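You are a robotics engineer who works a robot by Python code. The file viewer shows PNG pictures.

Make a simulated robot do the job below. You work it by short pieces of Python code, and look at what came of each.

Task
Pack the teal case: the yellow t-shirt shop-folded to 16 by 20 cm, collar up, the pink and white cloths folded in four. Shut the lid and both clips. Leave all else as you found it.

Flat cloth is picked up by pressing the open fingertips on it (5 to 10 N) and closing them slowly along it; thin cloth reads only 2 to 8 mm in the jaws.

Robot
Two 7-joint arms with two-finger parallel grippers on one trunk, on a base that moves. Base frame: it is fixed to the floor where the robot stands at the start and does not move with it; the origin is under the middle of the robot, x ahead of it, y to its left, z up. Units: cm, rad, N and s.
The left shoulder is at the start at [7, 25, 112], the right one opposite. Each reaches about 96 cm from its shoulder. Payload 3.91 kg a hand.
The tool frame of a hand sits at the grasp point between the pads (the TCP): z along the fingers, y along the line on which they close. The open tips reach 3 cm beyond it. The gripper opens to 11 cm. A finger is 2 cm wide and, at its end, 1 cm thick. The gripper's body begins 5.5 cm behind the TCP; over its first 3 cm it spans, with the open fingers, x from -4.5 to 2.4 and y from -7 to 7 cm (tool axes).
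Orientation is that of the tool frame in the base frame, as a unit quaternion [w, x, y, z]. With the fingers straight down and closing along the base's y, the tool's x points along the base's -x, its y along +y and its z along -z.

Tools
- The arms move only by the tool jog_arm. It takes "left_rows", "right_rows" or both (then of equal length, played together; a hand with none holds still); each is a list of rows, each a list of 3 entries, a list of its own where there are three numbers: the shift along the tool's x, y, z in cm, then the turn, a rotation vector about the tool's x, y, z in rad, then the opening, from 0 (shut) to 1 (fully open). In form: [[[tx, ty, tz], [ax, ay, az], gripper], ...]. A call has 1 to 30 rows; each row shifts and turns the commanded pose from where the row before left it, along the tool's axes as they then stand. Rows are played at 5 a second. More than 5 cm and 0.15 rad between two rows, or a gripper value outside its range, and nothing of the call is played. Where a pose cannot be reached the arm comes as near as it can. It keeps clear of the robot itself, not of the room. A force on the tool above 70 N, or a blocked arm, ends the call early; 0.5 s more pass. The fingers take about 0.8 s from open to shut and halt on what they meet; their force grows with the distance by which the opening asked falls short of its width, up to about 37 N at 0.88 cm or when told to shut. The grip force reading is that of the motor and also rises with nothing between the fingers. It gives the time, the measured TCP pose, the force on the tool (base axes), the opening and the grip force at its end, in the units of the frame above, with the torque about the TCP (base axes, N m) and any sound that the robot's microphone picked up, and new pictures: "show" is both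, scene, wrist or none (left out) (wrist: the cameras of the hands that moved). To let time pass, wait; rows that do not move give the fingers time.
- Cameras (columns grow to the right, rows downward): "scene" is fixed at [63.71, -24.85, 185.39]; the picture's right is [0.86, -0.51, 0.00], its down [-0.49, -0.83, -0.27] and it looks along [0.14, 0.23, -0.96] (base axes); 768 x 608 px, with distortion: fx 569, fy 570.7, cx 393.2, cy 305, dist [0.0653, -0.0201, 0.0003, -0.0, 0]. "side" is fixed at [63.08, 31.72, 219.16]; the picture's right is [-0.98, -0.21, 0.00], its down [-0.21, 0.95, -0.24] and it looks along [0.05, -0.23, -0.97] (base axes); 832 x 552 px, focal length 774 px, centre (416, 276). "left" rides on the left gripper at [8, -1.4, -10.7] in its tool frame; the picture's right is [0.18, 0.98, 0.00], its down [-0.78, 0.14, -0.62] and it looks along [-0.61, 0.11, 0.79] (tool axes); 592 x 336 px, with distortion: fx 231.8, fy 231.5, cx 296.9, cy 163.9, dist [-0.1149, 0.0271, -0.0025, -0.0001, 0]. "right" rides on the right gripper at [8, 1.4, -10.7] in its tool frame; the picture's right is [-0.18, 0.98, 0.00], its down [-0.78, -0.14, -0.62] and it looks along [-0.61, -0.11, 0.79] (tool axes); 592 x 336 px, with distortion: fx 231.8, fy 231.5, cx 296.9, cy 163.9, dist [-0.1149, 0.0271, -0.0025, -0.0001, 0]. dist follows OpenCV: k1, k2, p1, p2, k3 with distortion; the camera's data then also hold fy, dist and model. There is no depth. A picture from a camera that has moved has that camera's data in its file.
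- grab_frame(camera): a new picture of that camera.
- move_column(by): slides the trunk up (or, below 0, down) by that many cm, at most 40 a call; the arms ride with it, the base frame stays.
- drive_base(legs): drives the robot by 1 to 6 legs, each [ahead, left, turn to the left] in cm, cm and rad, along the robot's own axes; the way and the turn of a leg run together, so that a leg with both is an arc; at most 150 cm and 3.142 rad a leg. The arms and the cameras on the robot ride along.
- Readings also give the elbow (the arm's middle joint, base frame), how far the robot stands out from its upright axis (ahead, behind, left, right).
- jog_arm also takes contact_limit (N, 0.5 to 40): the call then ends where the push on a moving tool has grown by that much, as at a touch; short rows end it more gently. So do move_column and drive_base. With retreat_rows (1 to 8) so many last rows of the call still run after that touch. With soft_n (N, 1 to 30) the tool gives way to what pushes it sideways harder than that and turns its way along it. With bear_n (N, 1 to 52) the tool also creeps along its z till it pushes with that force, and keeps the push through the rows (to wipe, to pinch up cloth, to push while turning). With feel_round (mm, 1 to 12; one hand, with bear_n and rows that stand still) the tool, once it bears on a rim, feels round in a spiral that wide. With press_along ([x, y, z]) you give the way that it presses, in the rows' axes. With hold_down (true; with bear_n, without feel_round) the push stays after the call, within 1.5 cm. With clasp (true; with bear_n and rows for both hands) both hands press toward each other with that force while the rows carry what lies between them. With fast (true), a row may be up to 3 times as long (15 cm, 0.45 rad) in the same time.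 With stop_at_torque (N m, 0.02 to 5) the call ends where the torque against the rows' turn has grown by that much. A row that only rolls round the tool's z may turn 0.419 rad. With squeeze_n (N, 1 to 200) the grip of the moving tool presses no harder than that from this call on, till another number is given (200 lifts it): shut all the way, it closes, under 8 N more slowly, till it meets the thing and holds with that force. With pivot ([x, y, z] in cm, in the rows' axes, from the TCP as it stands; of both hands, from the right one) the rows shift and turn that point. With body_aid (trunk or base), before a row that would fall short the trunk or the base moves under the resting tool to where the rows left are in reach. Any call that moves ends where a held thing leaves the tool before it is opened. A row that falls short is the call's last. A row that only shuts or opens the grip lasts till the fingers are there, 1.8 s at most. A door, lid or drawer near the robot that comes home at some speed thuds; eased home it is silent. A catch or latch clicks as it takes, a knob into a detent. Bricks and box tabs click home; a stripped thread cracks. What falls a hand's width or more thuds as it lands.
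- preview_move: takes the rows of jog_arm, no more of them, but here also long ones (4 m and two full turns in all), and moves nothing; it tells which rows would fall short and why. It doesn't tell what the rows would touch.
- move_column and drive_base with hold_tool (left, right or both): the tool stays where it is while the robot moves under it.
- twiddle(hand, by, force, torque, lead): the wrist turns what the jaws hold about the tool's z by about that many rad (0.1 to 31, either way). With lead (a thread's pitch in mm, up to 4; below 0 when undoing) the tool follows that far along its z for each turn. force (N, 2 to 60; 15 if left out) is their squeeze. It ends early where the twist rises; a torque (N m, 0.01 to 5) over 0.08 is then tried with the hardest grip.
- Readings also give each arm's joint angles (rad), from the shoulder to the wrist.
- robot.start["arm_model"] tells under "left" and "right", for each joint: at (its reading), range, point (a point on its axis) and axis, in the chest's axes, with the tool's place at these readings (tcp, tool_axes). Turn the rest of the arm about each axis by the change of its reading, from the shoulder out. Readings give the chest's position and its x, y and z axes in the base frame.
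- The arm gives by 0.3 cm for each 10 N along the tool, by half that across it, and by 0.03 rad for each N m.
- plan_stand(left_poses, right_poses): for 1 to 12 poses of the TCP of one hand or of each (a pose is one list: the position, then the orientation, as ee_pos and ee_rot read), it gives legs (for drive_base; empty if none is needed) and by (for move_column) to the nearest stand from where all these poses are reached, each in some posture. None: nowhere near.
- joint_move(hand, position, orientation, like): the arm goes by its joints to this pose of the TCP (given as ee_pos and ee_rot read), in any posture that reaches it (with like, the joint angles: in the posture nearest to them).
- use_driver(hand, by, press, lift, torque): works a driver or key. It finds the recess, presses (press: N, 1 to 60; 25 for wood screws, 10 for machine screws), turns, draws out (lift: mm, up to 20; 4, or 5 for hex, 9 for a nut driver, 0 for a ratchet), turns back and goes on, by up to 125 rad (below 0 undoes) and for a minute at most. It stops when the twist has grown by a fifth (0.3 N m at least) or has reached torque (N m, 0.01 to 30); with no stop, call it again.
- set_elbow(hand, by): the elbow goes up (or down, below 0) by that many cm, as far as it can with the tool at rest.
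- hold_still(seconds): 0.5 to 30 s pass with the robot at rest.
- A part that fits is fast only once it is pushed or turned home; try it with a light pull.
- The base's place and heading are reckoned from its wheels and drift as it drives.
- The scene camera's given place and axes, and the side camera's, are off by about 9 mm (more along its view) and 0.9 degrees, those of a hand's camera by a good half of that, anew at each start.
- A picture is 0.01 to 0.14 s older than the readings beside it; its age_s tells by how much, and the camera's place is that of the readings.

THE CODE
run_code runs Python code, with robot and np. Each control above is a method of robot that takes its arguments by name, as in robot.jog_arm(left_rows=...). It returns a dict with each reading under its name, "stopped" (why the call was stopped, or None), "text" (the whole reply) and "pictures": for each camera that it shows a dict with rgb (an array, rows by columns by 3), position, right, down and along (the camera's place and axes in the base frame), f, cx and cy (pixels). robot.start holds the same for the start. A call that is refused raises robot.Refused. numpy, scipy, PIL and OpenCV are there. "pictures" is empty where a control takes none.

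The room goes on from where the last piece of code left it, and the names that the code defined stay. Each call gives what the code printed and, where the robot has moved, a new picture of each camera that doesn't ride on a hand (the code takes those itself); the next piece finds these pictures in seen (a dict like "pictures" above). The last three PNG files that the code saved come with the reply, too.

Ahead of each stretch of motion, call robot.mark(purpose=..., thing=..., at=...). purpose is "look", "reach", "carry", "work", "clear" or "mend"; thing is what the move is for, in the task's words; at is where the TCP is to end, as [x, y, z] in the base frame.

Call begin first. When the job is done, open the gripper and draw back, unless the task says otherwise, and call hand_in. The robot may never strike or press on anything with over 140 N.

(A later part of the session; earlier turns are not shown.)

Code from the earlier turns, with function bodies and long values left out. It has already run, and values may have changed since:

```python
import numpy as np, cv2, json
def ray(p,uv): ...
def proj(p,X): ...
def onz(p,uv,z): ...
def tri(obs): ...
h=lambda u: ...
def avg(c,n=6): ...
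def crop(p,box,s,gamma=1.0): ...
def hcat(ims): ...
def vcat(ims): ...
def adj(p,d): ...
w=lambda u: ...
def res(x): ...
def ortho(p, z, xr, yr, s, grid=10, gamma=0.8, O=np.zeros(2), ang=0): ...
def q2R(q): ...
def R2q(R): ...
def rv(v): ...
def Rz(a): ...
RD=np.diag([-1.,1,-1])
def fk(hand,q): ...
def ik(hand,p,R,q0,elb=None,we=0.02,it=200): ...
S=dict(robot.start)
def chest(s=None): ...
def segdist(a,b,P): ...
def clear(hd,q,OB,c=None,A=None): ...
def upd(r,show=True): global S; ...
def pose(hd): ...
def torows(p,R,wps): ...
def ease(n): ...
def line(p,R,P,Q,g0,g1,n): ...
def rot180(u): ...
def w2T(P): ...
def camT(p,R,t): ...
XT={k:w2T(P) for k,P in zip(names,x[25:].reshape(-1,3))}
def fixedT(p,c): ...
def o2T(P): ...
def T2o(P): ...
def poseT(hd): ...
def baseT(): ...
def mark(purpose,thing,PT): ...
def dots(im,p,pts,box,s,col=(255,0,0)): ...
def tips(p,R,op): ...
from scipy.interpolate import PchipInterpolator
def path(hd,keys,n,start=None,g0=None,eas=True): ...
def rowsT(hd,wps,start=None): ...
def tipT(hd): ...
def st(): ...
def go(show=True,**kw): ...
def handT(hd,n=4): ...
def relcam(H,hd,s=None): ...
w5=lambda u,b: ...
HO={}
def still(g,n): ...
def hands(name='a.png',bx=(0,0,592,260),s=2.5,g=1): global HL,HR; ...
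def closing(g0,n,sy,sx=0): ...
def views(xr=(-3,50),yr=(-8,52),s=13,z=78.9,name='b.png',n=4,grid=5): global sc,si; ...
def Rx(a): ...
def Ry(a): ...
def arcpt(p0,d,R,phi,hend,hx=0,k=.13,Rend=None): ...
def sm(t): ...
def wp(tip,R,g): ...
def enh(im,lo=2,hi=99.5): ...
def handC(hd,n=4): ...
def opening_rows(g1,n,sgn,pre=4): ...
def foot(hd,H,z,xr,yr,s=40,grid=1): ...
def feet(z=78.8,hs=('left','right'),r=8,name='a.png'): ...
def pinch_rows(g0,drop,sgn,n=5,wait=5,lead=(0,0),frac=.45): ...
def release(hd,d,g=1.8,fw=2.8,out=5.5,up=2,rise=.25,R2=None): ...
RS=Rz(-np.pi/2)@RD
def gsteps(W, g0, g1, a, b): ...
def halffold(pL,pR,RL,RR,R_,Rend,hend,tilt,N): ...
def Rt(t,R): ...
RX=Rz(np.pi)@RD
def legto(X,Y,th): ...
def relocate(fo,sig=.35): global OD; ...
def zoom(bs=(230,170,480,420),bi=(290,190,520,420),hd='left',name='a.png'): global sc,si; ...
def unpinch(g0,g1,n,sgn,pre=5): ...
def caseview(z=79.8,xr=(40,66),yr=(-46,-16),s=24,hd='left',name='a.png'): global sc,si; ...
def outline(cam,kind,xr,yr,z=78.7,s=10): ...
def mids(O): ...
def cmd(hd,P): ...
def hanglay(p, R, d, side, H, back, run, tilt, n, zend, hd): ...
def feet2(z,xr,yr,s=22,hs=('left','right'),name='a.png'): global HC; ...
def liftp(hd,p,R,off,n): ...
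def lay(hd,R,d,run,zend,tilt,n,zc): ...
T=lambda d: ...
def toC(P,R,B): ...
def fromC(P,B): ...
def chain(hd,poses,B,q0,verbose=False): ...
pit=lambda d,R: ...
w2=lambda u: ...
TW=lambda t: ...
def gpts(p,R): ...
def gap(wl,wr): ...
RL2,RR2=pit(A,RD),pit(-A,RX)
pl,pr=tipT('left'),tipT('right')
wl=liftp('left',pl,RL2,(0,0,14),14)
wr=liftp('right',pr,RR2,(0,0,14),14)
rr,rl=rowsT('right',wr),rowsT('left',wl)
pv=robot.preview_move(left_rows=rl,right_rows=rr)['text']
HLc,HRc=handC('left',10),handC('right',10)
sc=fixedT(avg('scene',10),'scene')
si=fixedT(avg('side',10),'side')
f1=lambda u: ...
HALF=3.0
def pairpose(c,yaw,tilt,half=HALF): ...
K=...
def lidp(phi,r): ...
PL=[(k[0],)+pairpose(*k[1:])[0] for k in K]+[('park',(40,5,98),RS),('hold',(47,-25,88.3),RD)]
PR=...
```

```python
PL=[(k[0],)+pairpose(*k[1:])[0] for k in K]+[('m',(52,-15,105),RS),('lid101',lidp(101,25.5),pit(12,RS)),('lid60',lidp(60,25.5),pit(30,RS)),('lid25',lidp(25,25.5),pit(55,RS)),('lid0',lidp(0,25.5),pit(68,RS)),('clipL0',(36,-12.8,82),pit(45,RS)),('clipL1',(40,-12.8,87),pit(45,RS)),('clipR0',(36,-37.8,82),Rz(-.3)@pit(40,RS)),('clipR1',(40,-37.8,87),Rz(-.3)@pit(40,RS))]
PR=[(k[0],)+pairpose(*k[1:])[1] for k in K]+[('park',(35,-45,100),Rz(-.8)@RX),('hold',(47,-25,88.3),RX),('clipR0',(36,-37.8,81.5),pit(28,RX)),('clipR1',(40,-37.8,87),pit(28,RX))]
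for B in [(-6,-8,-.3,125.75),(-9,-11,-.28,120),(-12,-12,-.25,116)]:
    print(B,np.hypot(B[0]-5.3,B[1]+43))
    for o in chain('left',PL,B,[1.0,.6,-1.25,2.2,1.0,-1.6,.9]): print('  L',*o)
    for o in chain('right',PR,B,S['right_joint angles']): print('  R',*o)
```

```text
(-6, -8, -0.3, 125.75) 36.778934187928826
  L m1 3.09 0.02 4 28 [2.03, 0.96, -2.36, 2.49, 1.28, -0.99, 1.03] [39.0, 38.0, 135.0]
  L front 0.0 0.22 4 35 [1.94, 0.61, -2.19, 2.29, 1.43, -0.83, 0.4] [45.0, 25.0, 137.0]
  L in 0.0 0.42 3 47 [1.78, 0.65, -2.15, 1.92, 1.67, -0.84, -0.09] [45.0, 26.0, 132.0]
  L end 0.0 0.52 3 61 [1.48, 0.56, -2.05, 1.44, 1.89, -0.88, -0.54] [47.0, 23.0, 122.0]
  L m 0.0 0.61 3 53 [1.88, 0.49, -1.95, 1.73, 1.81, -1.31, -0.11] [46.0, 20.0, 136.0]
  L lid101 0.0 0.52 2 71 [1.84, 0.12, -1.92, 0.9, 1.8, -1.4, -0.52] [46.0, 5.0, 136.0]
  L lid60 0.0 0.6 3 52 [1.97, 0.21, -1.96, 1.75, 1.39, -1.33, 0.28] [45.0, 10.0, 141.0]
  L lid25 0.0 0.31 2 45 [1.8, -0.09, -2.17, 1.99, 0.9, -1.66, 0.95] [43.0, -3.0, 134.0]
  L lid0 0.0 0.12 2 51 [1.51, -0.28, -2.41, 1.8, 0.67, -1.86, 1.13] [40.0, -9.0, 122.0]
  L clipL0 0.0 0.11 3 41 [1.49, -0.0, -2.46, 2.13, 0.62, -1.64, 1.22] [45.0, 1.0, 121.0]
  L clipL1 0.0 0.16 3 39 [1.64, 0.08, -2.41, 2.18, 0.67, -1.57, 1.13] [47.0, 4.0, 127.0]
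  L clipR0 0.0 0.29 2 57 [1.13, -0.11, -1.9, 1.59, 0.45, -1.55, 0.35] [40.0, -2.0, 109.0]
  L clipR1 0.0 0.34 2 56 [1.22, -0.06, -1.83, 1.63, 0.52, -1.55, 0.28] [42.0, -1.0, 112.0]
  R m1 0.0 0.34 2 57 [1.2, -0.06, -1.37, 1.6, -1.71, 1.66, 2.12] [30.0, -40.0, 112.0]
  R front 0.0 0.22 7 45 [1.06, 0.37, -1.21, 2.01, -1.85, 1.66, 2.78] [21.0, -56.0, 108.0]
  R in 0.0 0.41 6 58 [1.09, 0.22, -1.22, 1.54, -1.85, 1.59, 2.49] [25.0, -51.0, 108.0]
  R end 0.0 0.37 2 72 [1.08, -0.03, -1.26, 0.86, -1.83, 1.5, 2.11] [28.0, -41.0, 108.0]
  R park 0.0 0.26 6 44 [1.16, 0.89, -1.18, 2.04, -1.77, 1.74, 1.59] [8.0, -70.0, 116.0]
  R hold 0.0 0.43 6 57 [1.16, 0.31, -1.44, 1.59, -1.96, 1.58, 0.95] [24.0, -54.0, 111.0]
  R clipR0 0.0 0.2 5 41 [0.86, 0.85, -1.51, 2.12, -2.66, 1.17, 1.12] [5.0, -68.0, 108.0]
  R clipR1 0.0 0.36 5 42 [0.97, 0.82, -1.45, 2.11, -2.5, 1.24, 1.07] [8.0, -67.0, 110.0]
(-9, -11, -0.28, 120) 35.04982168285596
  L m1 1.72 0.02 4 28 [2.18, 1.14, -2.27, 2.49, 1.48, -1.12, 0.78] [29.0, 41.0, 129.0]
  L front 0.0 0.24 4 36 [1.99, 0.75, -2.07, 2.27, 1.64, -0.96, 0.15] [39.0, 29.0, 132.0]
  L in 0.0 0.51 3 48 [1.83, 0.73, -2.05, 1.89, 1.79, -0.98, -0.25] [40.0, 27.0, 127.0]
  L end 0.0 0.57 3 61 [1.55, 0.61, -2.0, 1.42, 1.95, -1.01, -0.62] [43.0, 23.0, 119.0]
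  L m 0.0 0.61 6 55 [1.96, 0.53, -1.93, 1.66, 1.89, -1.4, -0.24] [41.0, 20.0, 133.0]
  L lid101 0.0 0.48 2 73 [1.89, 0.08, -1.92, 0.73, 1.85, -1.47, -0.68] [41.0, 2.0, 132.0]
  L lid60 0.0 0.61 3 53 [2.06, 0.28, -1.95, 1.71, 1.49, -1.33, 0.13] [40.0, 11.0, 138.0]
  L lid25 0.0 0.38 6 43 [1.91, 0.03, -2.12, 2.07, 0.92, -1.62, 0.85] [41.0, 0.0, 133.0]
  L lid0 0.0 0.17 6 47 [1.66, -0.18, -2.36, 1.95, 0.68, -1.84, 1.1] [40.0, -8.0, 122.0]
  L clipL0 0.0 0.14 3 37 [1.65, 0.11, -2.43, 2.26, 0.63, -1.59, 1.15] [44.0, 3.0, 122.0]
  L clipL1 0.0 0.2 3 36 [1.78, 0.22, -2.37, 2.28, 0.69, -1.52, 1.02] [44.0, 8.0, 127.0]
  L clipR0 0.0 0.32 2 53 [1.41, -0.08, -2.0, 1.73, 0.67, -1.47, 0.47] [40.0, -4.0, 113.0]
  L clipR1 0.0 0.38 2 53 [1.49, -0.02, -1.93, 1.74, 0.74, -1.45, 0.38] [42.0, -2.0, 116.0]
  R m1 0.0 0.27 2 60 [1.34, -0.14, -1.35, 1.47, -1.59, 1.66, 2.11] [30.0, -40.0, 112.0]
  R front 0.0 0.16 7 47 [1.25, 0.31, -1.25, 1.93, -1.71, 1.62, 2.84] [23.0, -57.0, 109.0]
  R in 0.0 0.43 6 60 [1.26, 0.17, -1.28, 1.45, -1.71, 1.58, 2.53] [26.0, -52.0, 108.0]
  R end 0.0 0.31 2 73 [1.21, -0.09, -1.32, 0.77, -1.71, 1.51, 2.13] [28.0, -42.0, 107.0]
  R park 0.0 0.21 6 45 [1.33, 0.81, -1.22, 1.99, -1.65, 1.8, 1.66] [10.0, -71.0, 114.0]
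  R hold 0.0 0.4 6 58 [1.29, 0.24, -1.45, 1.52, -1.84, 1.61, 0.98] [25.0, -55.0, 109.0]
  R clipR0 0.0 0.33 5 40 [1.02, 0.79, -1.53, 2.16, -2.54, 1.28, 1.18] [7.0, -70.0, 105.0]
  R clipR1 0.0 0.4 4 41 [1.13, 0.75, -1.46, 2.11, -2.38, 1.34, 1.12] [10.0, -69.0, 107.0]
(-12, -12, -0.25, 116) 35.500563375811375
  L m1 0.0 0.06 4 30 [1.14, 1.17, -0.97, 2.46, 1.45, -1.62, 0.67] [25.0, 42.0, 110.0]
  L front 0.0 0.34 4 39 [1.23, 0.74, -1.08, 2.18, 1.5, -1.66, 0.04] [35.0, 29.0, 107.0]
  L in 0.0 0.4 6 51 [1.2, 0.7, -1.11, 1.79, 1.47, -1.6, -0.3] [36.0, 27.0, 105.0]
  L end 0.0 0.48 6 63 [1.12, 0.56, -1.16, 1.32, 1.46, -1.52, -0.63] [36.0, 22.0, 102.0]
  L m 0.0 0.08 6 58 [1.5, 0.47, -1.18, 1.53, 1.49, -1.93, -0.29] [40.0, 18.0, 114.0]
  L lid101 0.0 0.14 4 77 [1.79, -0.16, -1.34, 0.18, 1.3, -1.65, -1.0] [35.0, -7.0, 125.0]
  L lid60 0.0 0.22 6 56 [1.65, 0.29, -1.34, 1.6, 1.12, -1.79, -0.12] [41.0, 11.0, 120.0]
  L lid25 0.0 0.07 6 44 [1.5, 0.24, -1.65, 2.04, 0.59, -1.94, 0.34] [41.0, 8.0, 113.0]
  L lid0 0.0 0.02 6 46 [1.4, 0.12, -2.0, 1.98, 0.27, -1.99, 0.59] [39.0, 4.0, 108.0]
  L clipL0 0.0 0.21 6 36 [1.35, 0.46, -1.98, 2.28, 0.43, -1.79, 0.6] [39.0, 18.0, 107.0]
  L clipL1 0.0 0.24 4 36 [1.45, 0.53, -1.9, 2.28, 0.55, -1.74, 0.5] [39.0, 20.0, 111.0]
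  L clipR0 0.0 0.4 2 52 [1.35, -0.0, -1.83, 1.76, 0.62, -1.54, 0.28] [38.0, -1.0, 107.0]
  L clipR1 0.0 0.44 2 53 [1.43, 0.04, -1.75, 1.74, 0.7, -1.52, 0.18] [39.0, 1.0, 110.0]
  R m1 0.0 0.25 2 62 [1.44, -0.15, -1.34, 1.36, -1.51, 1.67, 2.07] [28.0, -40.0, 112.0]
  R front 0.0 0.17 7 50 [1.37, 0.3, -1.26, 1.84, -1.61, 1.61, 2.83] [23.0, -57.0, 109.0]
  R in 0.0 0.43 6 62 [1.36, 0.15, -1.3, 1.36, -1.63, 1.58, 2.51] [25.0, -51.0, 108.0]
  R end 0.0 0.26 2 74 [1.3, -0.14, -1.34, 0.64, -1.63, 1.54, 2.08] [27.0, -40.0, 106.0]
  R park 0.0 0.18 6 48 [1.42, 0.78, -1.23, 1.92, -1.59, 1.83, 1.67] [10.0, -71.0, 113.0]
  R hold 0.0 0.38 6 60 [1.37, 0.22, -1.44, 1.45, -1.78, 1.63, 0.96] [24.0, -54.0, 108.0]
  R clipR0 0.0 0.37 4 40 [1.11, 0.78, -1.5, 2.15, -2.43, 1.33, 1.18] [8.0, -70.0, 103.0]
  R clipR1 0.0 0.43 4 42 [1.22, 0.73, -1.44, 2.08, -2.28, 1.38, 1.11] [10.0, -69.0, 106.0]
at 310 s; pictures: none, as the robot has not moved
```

```python
def paircur():
    a,b=tipT('left')+HO['left']*[1,1,0],tipT('right')+HO['right']*[1,1,0];return (a+b)/2,np.arctan2(*(b-a)[1::-1]),np.linalg.norm(b-a)/2
def pairpath(keys,n,c0,y0,t0,h0,h1=None):
    h1=h0 if h1 is None else h1
    ts=[0]+[k[0] for k in keys];V=[np.r_[c0,y0,t0]]+[np.r_[k[1],k[2],k[3]] for k in keys]
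    s=np.minimum(ease(n),1);V=PchipInterpolator(ts,V)(s);wl,wr=[],[]
    for v,u in zip(V,s):
        (a,Ra),(b,Rb)=pairpose(v[:3],v[3],v[4],h0+(h1-h0)*u)
        wl.append(wp(cmd('left',a),Ra,0));wr.append(wp(cmd('right',b),Rb,0))
    return wl,wr
c0,y0,h0=paircur();print(c0,y0,h0)
C=(-8,-9,-.25);b0,a0=baseT()
tgt=Rz(a0-C[2])@np.array([39-C[0],-15-C[1],0])+[b0[0],b0[1],99.8];yw=-np.pi/2+a0-C[2];print(tgt,yw)
wl,wr=pairpath([(1,tgt,yw,0)],16,c0,0,0,h0)
rr,rl=rowsT('right',wr),rowsT('left',wl)
pv=robot.preview_move(left_rows=rl,right_rows=rr)['text'];print(pv);G=gap(wl,wr);print(G)
if pv.startswith('every row') and min(G)>1.3:
    mark('carry','white cloth',(39,-12,102.7))
    r=go(left_rows=rl,right_rows=rr)
    if r['stopped'] is None and S['left_opening']>.2 and S['right_opening']>.2:
        leg=legto(C[0],C[1],a0+(C[2]-a0)/1.02);print(leg)
        r=robot.drive_base(legs=[leg]);upd(r,False);print(r['stopped']);st();print(baseT())
    hands()
    sc=fixedT(avg('scene',4),'scene');si=fixedT(avg('side',4),'side')
    hcat([crop(sc,(280,130,560,410),2.8),crop(si,(200,170,450,450),2.8)]).save('b.png')
```

```text
[37.19840339 15.52595206 92.16569211] 0.0013938397735991958 2.9865393893590992
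[36.71196284 11.03589418 99.8       ] -1.1723167420873732
every row is in reach
[1.7, 1.7, 1.7, 1.7, 1.7, 1.7, 1.7, 1.7, 1.7, 1.7, 1.7, 1.7, 1.7, 1.7, 1.7, 1.7]
t 313.3 stopped None
  > left joints allow a turn about the tool's z of: [3.142, -3.142]
  > right joints allow a turn about the tool's z of: [0.349, -5.76]
  left tip [35.87 13.76 99.79] z [ 0.1  -0.24 -0.97] x [-0.37  0.89 -0.26] F [ 0.3 -0.9  0.2] op 0.28 gf 6.4 q [1.03, 0.68, -1.09, 2.19, 1.27, -1.64, 0.04] el [ 19.  51. 110.]
  right tip [37.52  8.19 99.82] z [-0.1   0.24 -0.97] x [ 0.38 -0.89 -0.26] F [-0.2  1.3 -0.1] op 0.31 gf 6.6 q [1.17, 0.37, -1.25, 1.93, -1.78, 1.61, 2.79] el [ 39. -33. 112.]
[1.28, -7.32, -0.391]
None
  left tip [ 39.37 -11.04  99.8 ] z [ 0.01 -0.26 -0.97] x [-0.02  0.97 -0.26] F [ 0.2 -0.5  0.3] op 0.28 gf 5.9 q [1.03, 0.68, -1.09, 2.19, 1.27, -1.63, 0.04] el [ 38.  30. 110.]
  right tip [ 38.85 -16.81  99.8 ] z [-0.    0.26 -0.97] x [ 0.03 -0.97 -0.26] F [ 0.4  0.7 -0.1] op 0.31 gf 6.9 q [1.17, 0.36, -1.25, 1.93, -1.78, 1.61, 2.79] el [ 25. -55. 112.]
(array([-7.29695044, -9.31997477]), np.float64(-0.2295204152924768))
at 316 s; pictures: scene, side, a.png, b.png
```

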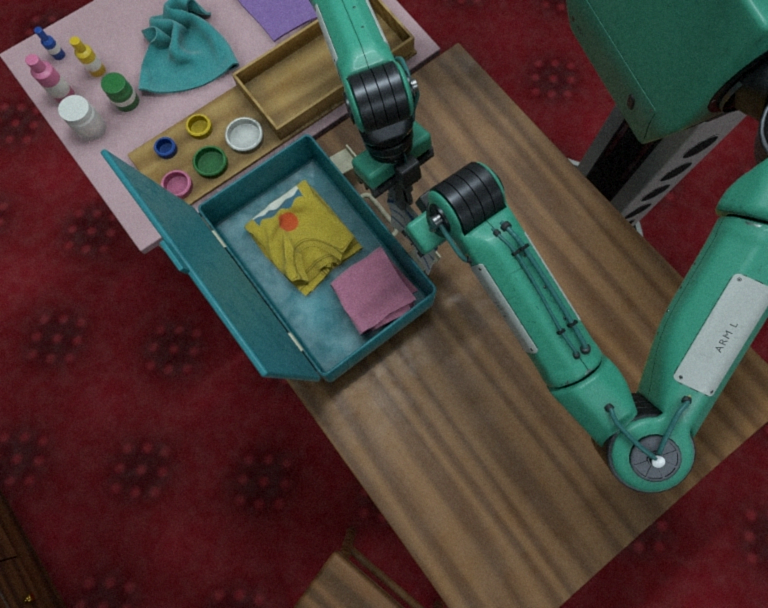

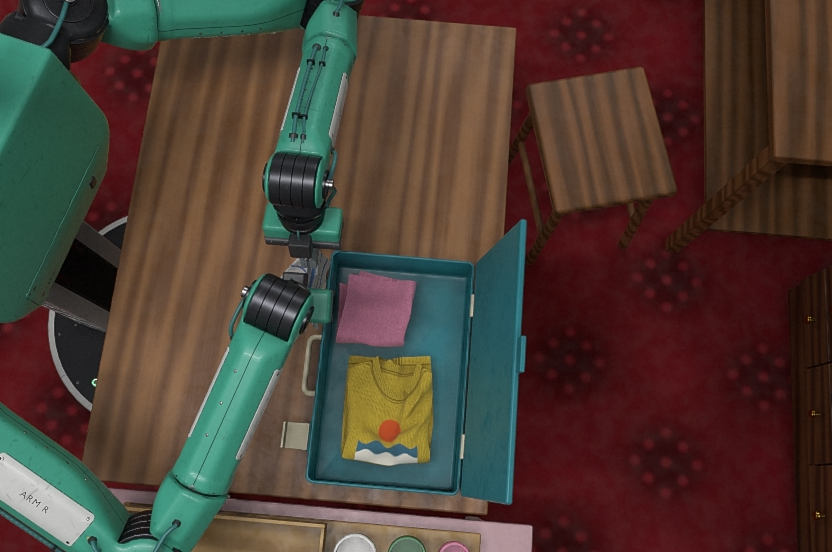

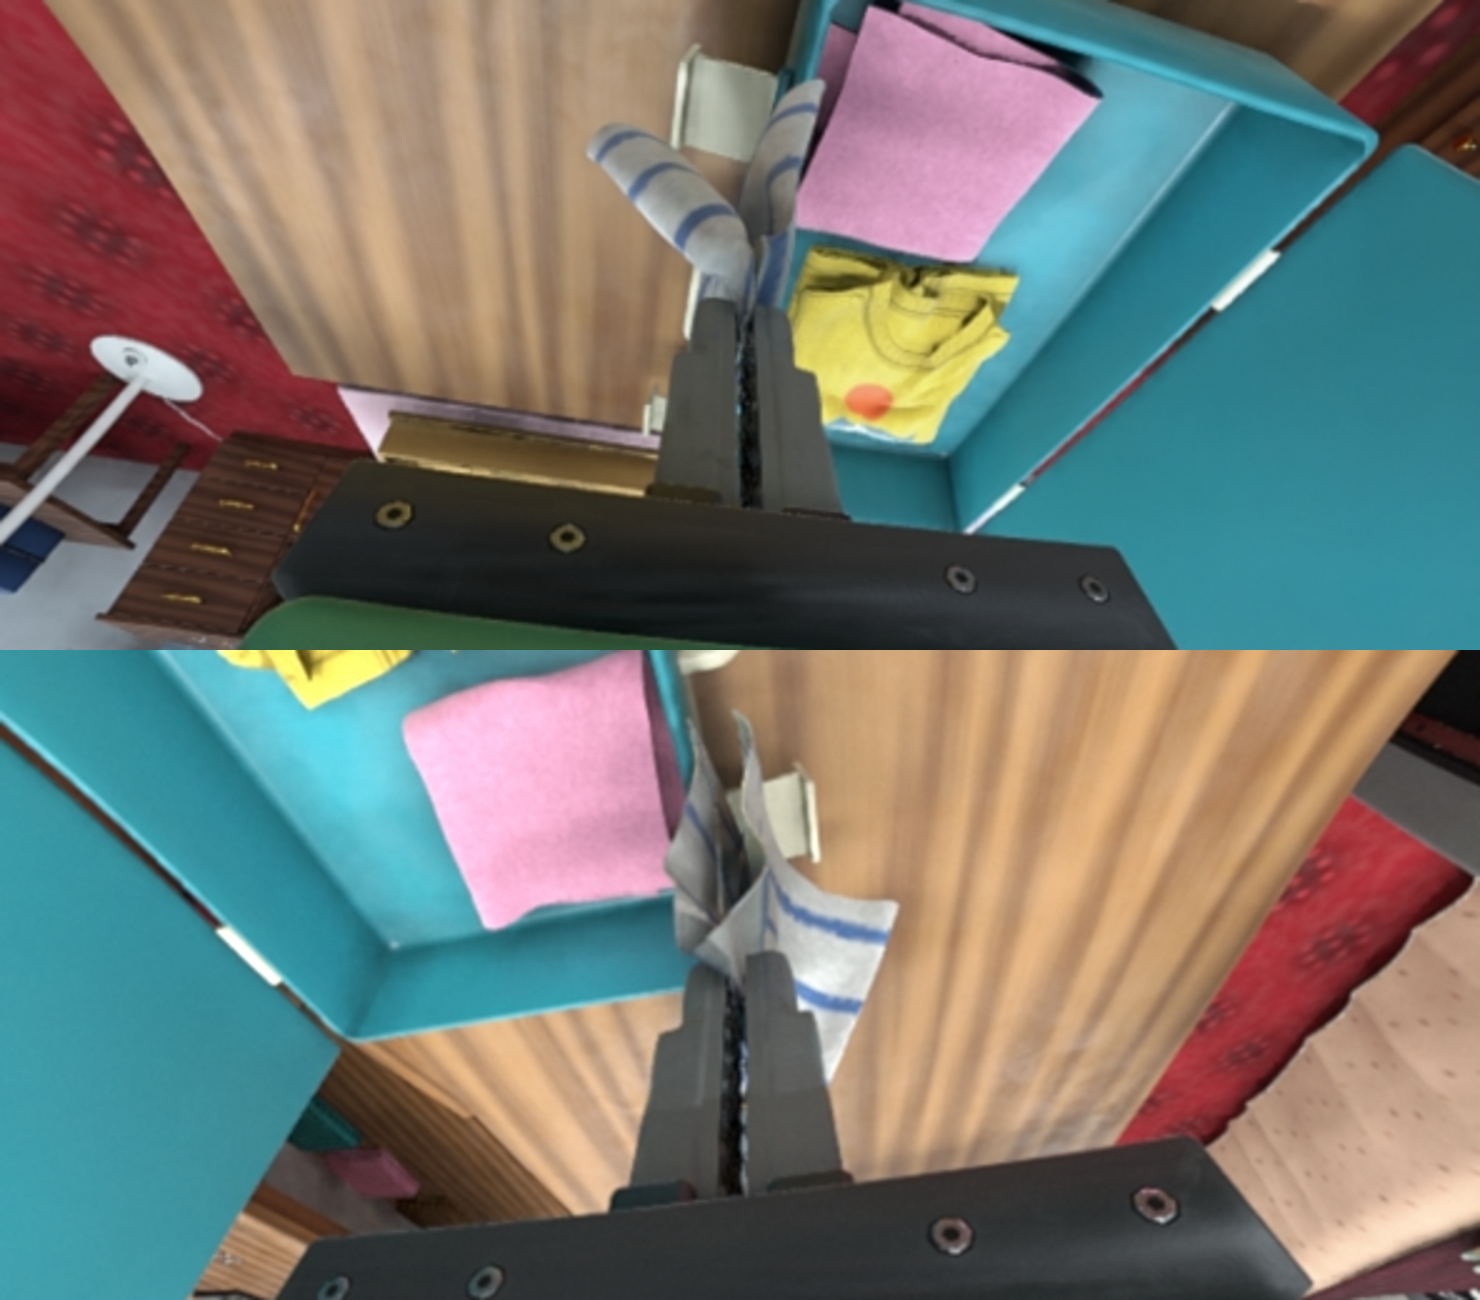

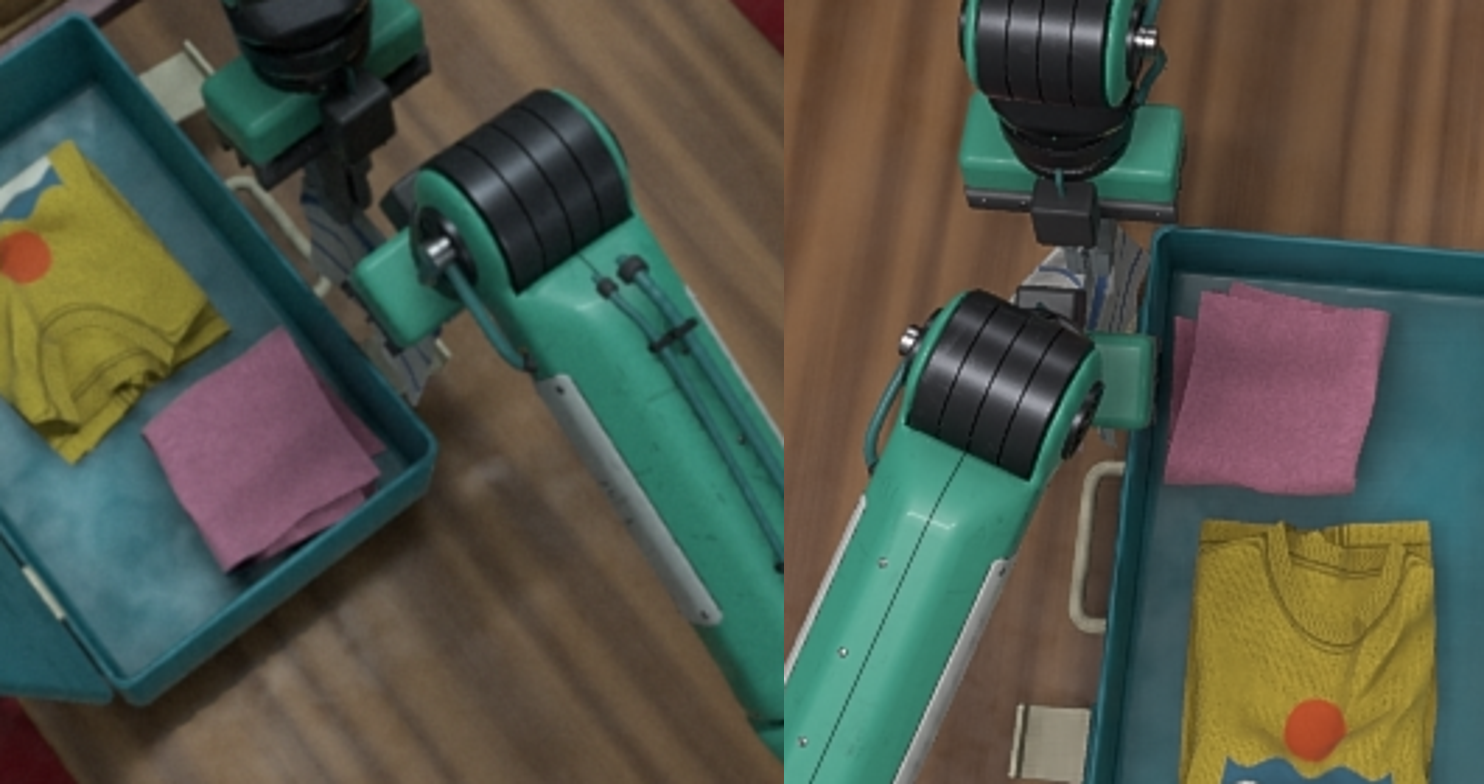

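```python
relocate({'left':[(XT['hingeR b'],w2((1276,255))),(XT['hingeR a'],w2((1215,305))),(XT['hingeL b'],w2((1022,488))),(XT['table far-left'],w2((294,374)))],
          'right':[(XT['hingeR a'],w2((222,280))),(XT['hingeR b'],w2((278,330)))]})
print(HO);st()
HLc,HRc=handC('left',8),handC('right',8)
def T3(a,b):
    X,e=tri([(HLc,w2(a)),(HRc,w2(b))]);return X.round(2),np.round(e,2)
print('clip b',T3((697,47),(819,212)),'clip a',T3((677,150),(800,115)))
print('pink far +Y corner',T3((1101,97),(489,278)),'pink far -Y',T3((975,259),(407,72)))
print('rim corner',T3((1374,140),(350,387)))
hcat([ortho(HLc,80.3,(38,68),(-26,-2),26,2),ortho(HRc,80.3,(38,68),(-26,-2),26,2)]).save('a.png')
hcat([crop(HLc,(255,10,325,75),10,1),crop(HRc,(285,35,345,100),10,1)]).save('b.png')
print(paircur())
```

```text
fit [ 1.34401e+02 -3.66310e+01 -3.40100e+00 -3.04000e-01  2.50000e-01
 -1.28000e-01  3.04000e-01 -2.50000e-01  2.43000e-01] [-0.2 -1.1  0.4  1.  -0.4 -0.8 -0.3  0.6  0.  -0.5 -0.5  0.6]
(array([-7.55676334, -9.22937685]), np.float64(-0.24547752839685266))
{'left': array([-0.30357578,  0.24968598,  0.12248066]), 'right': array([ 0.30357542, -0.24968567,  0.49320655])}
  left tip [ 39.07 -11.7   99.8 ] z [ 0.   -0.26 -0.97] x [-0.01  0.97 -0.26] F [ 0.2 -0.5  0.3] op 0.28 gf 5.9 q [1.03, 0.68, -1.09, 2.19, 1.27, -1.63, 0.04] el [ 38.  29. 110.]
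  right tip [ 38.46 -17.45  99.8 ] z [-0.    0.26 -0.97] x [ 0.01 -0.97 -0.26] F [ 0.4  0.7 -0.1] op 0.31 gf 6.9 q [1.17, 0.36, -1.25, 1.93, -1.78, 1.61, 2.79] el [ 24. -56. 112.]
clip b (array([ 35.61, -10.1 ,  84.22]), array([0.42, 0.42])) clip a (array([ 35.67, -15.33,  83.78]), array([0.02, 0.02]))
pink far +Y corner (array([55.35, -8.44, 82.71]), array([0.04, 0.04])) pink far -Y (array([ 54.61, -20.02,  80.96]), array([0.35, 0.35]))
rim corner (array([65.58, -5.65, 87.26]), array([0.04, 0.04]))
(array([ 38.76835609, -14.57505431,  99.80210164]), np.float64(-1.5716882389076947), np.float64(3.1284727121801073))
at 316 s; pictures: a.png, b.png
```

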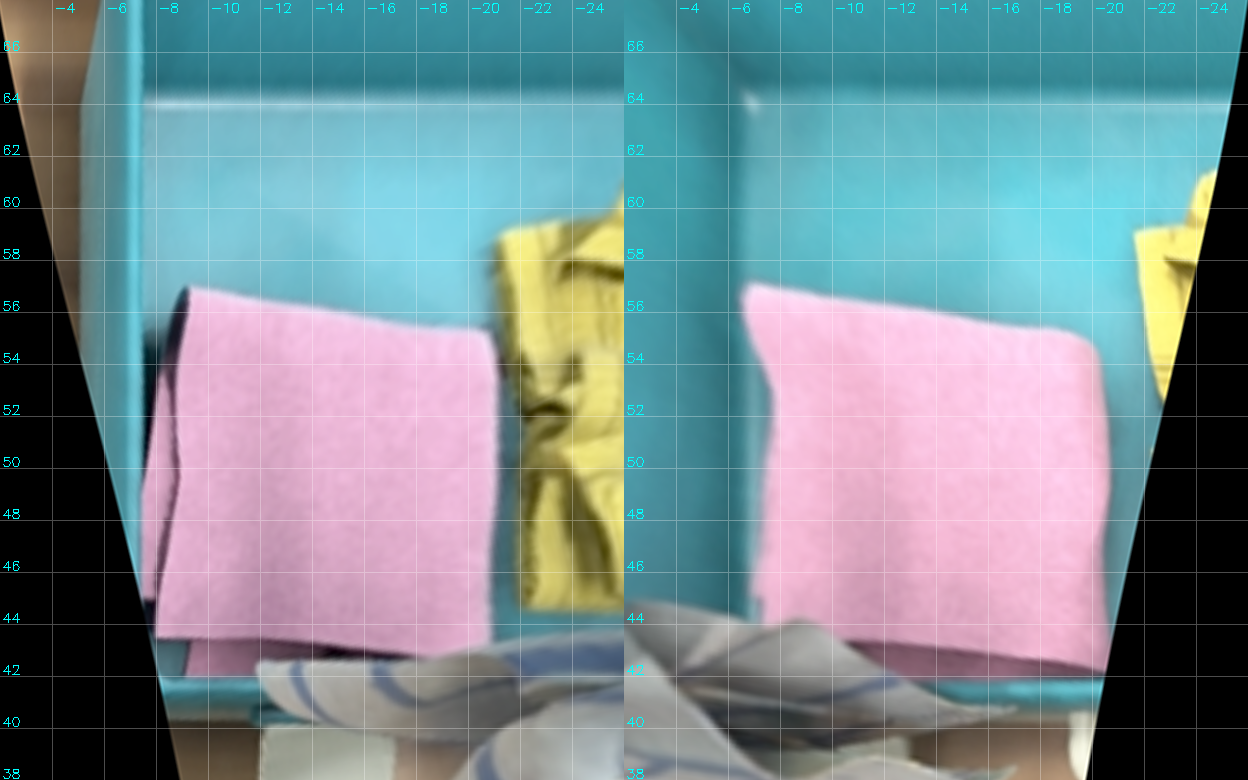

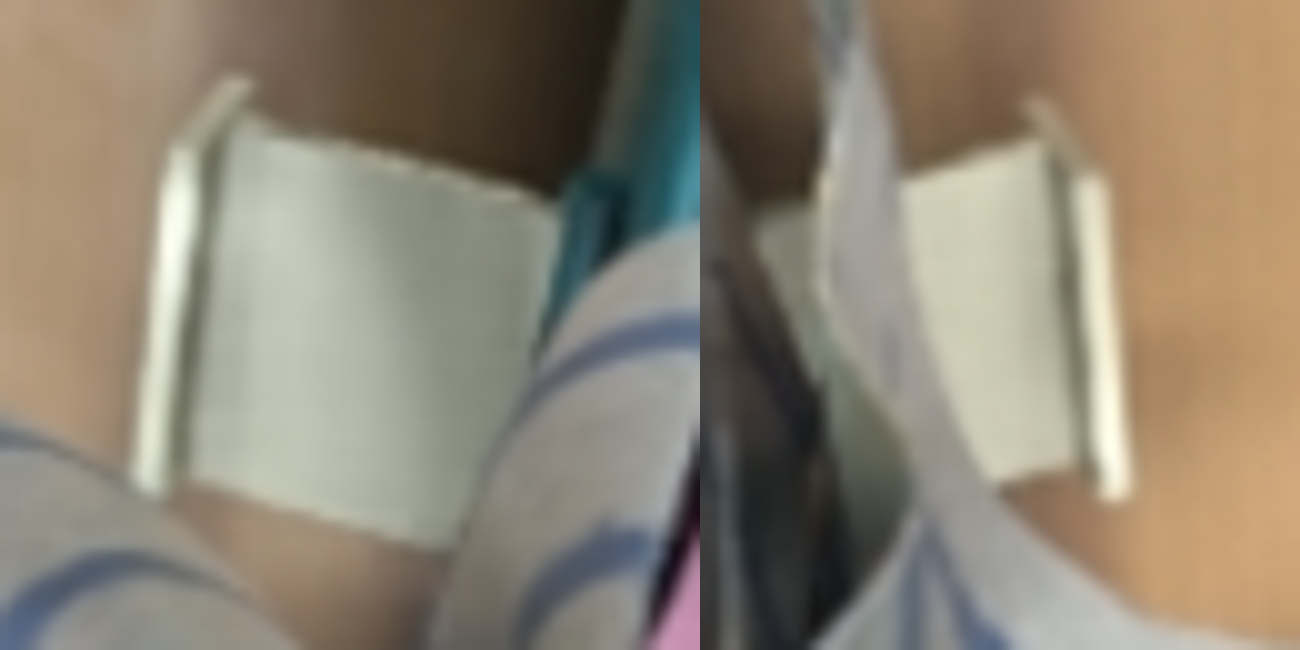

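```python
print('flat half +Y corner',onz(HLc,w2((822,82)),89.3).round(1),'-Y corners',onz(HRc,w2((690,72)),89.3).round(1),onz(HRc,w2((735,62)),89.3).round(1))
print('flare',T3((590,152),(897,255)))
cl=lambda u:np.array([255,10])+(np.array(u)+.5)/10-.5;cr=lambda u:np.array([285,35])+(np.array(u)+.5)/10-.5
for nm,a,b in[('hook +Y',(180,148),(415,495)),('hook -Y',(150,490),(390,180)),('plate +Y',(230,120),(375,468)),('plate -Y',(185,478),(345,138))]:
    X,e=tri([(HLc,cl(a)),(HRc,cr(b))]);print(nm,X.round(2),np.round(e,2))
def ony(p,uv,Y):
    v=ray(p,uv)[0];o=np.array(p['position']);return (o+v*(Y-o[1])/v[1]).round(2)
print('lip +Y',ony(HLc,cl((240,82)),-10.6),'hinge',ony(HLc,cl((560,207)),-10.6),'hook',ony(HLc,cl((180,148)),-10.6),ony(HLc,cl((230,120)),-10.6),'lip -Y',ony(HRc,cr((335,103)),-15),ony(HRc,cr((390,180)),-15))
```

```text
flat half +Y corner [[40.9 -8.5 89.3]] -Y corners [[ 39.8 -20.3  89.3]] [[ 38.1 -20.3  89.3]]
flare (array([ 32.71, -12.04,  90.98]), array([0.13, 0.13]))
hook +Y [ 35.45 -10.59  84.79] [0.05 0.05]
hook -Y [ 35.47 -14.79  84.53] [0.1 0.1]
plate +Y [ 35.89 -10.52  83.94] [0.06 0.06]
plate -Y [ 35.86 -14.99  83.72] [0.07 0.07]
lip +Y [ 35.94 -10.6   82.58] hinge [ 39.71 -10.6   84.26] hook [ 35.49 -10.6   84.76] [ 35.94 -10.6   83.73] lip -Y [ 35.82 -15.    82.81] [ 35.4  -15.    84.94]
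at 316 s; pictures: none, as the robot has not moved
```

```python
c0,y0,h0=paircur();Yc=-14.6;q=-np.pi/2
wl,wr=pairpath([(.14,(37.3,Yc,96.9),q,0),(.36,(42,Yc,95.7),q,-2),(.58,(47.5,Yc,93),q,-4),(.77,(51.4,Yc,88.8),q,-7),(.9,(53.7,Yc,85.3),q,-9),(1,(55.2,Yc,82.9),q,-10)],28,c0,y0,0,h0)
rr,rl=rowsT('right',wr),rowsT('left',wl)
pv=robot.preview_move(left_rows=rl,right_rows=rr)['text'];print(pv);G=gap(wl,wr);print(min(G))
if pv.startswith('every row') and min(G)>1.3:
    mark('carry','white cloth',wl[-1][0])
    r=go(left_rows=rl,right_rows=rr)
    hands()
    sc=fixedT(avg('scene',4),'scene');si=fixedT(avg('side',4),'side')
    hcat([crop(sc,(240,150,500,410),3),crop(si,(280,190,520,450),3)]).save('b.png')
```

```text
every row is in reach
2.0
t 322.0 stopped None
  > left joints allow a turn about the tool's z of: [2.443, -3.665]
  > right joints allow a turn about the tool's z of: [0.873, -5.061]
  left tip [ 55.5  -11.62  82.89] z [-0.17 -0.26 -0.95] x [-0.04  0.97 -0.25] F [ 0.2 -0.3  0.8] op 0.28 gf 6.2 q [0.94, 0.53, -1.13, 1.42, 1.31, -1.43, -0.56] el [ 38.  25. 105.]
  right tip [ 54.98 -17.37  82.93] z [-0.17  0.26 -0.95] x [-0.04 -0.97 -0.26] F [0.4 1.1 0.3] op 0.31 gf 6.6 q [1.11, 0.04, -1.32, 0.97, -1.76, 1.46, 2.2] el [ 28. -44. 108.]
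at 322 s; pictures: scene, side, a.png, b.png
```

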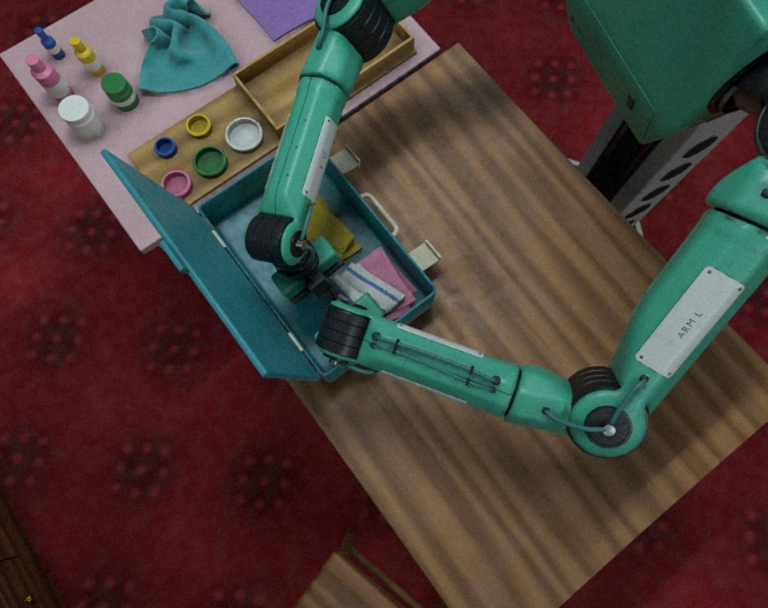

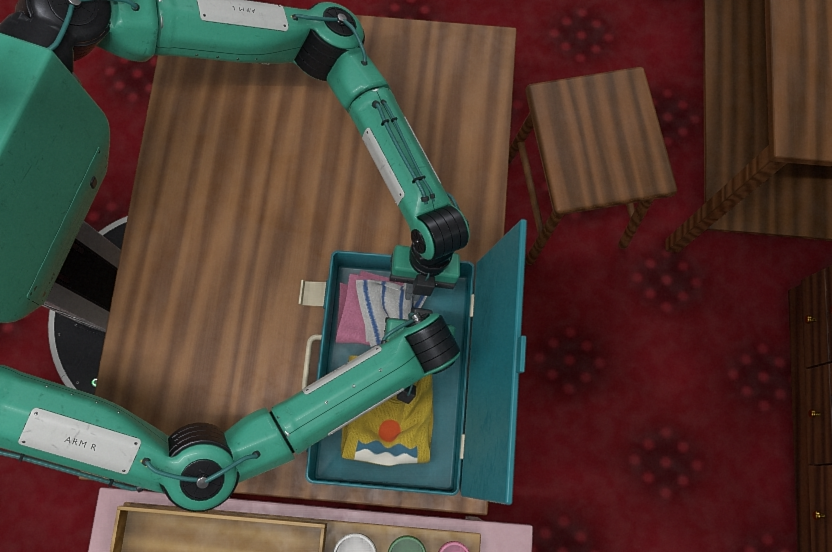

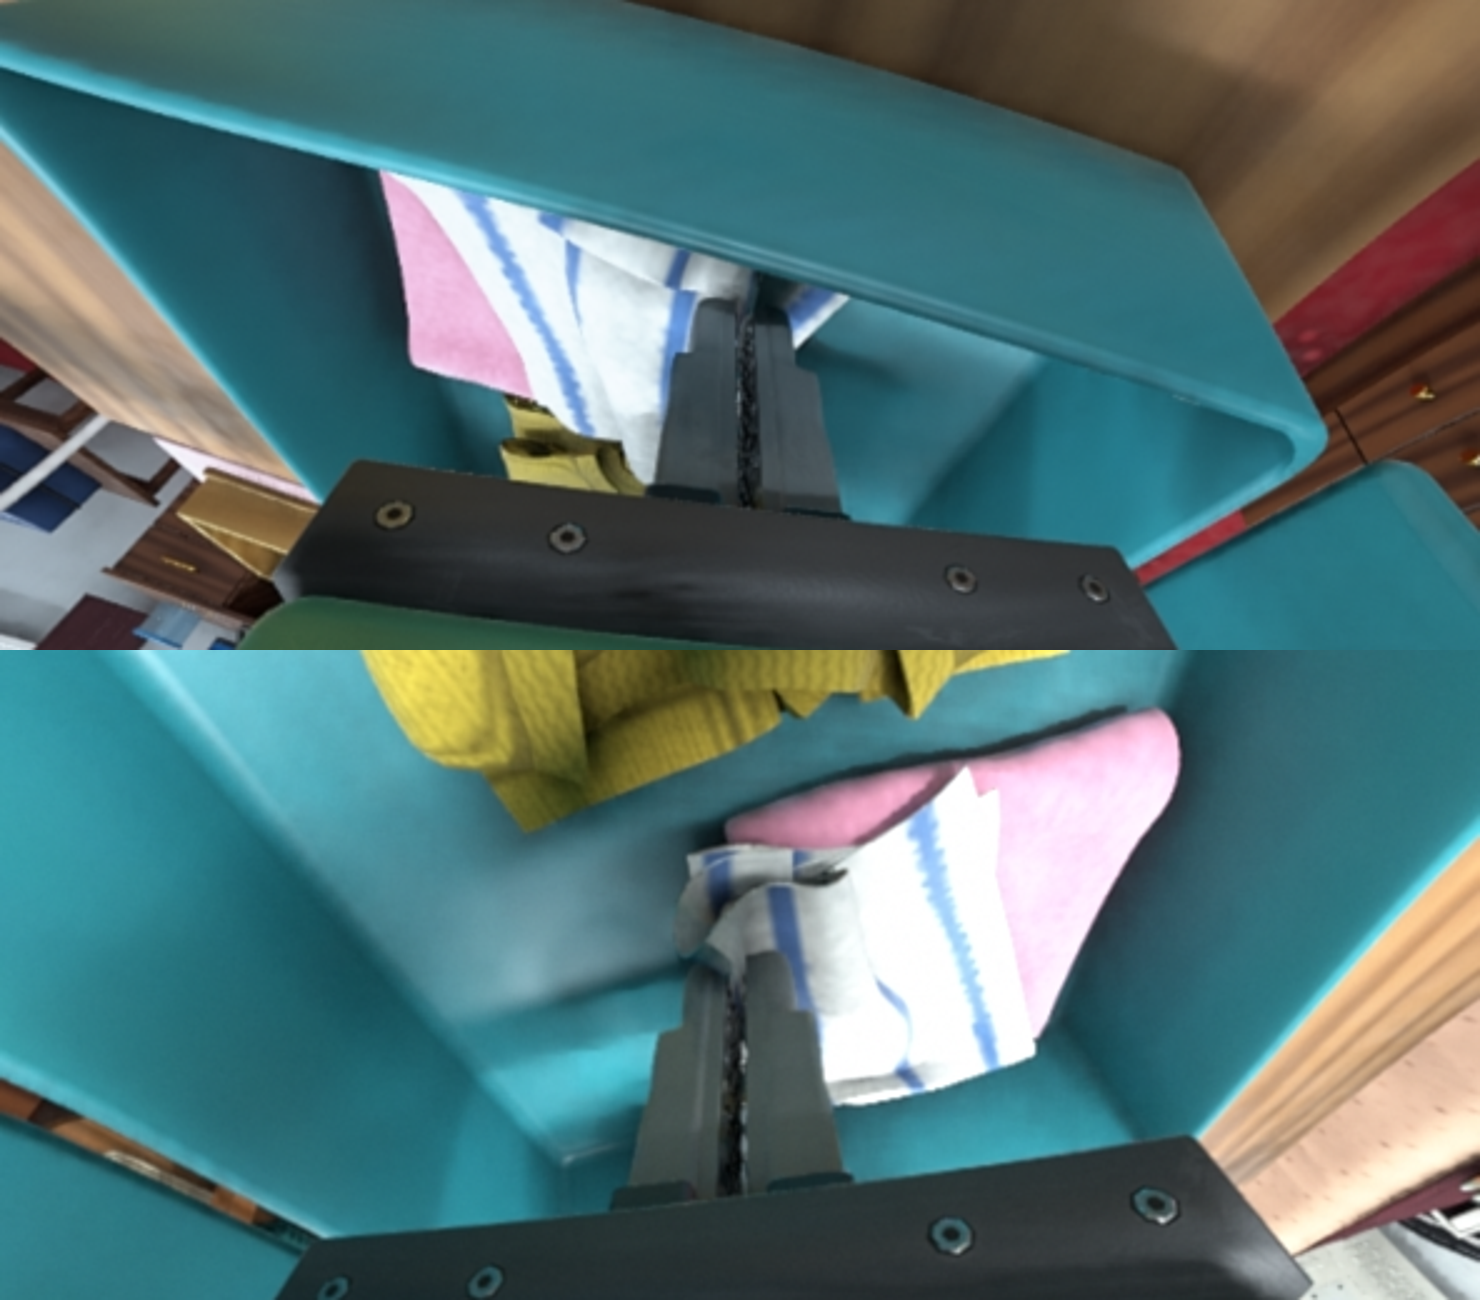

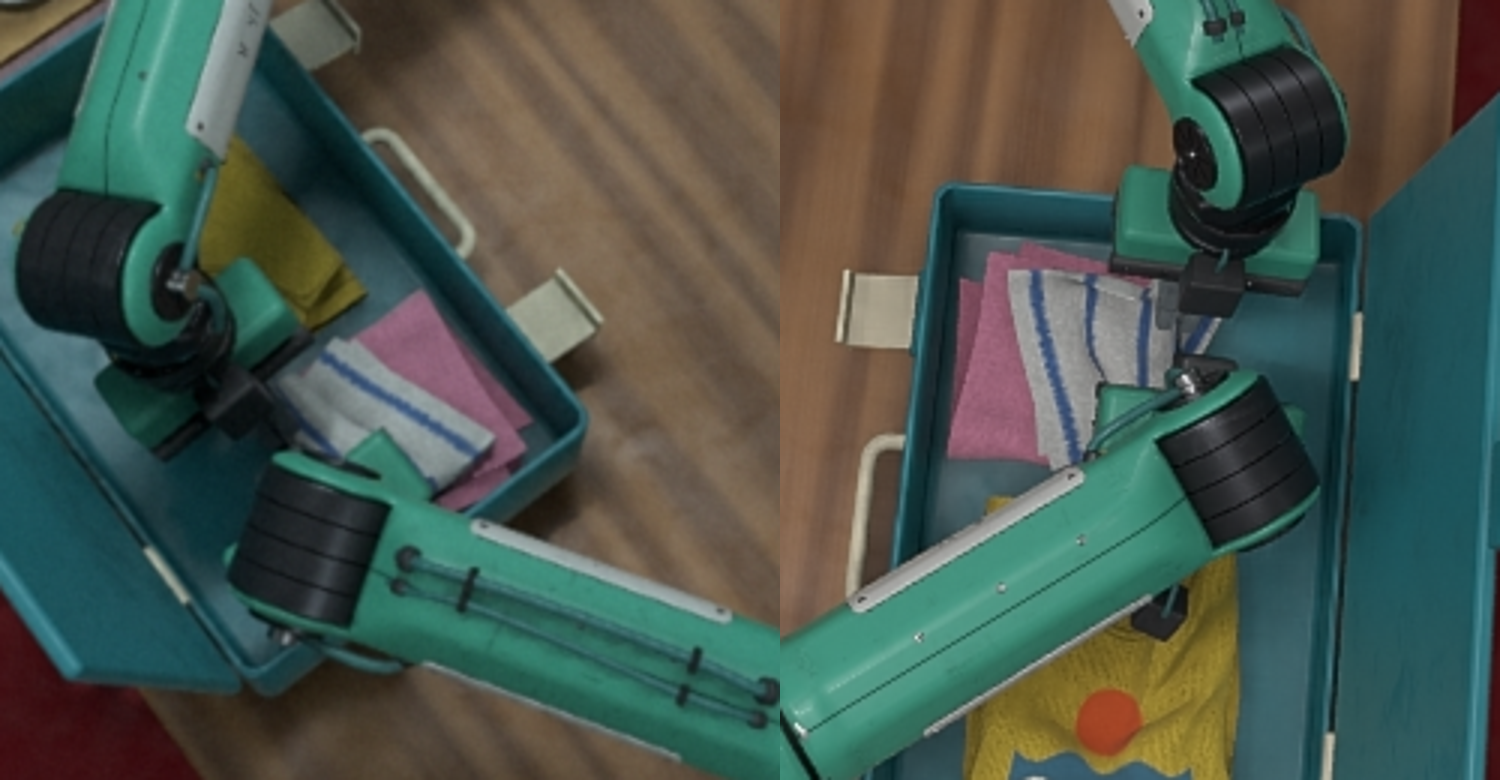

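```python
HLc,HRc=handC('left',10),handC('right',10)
sc=fixedT(avg('scene',10),'scene');si=fixedT(avg('side',10),'side')
vcat([hcat([ortho(c,81.3,(40,64),(-25,-4),32,2) for c in(sc,si)]),hcat([ortho(c,81.3,(40,64),(-25,-4),32,2) for c in(HLc,HRc)])]).save('a.png')
hcat([crop(HLc,(190,60,350,200),5.5,1.6),crop(HRc,(255,30,425,190),4.8,1.6)]).save('b.png')
```

```text
at 322 s; pictures: a.png, b.png
```

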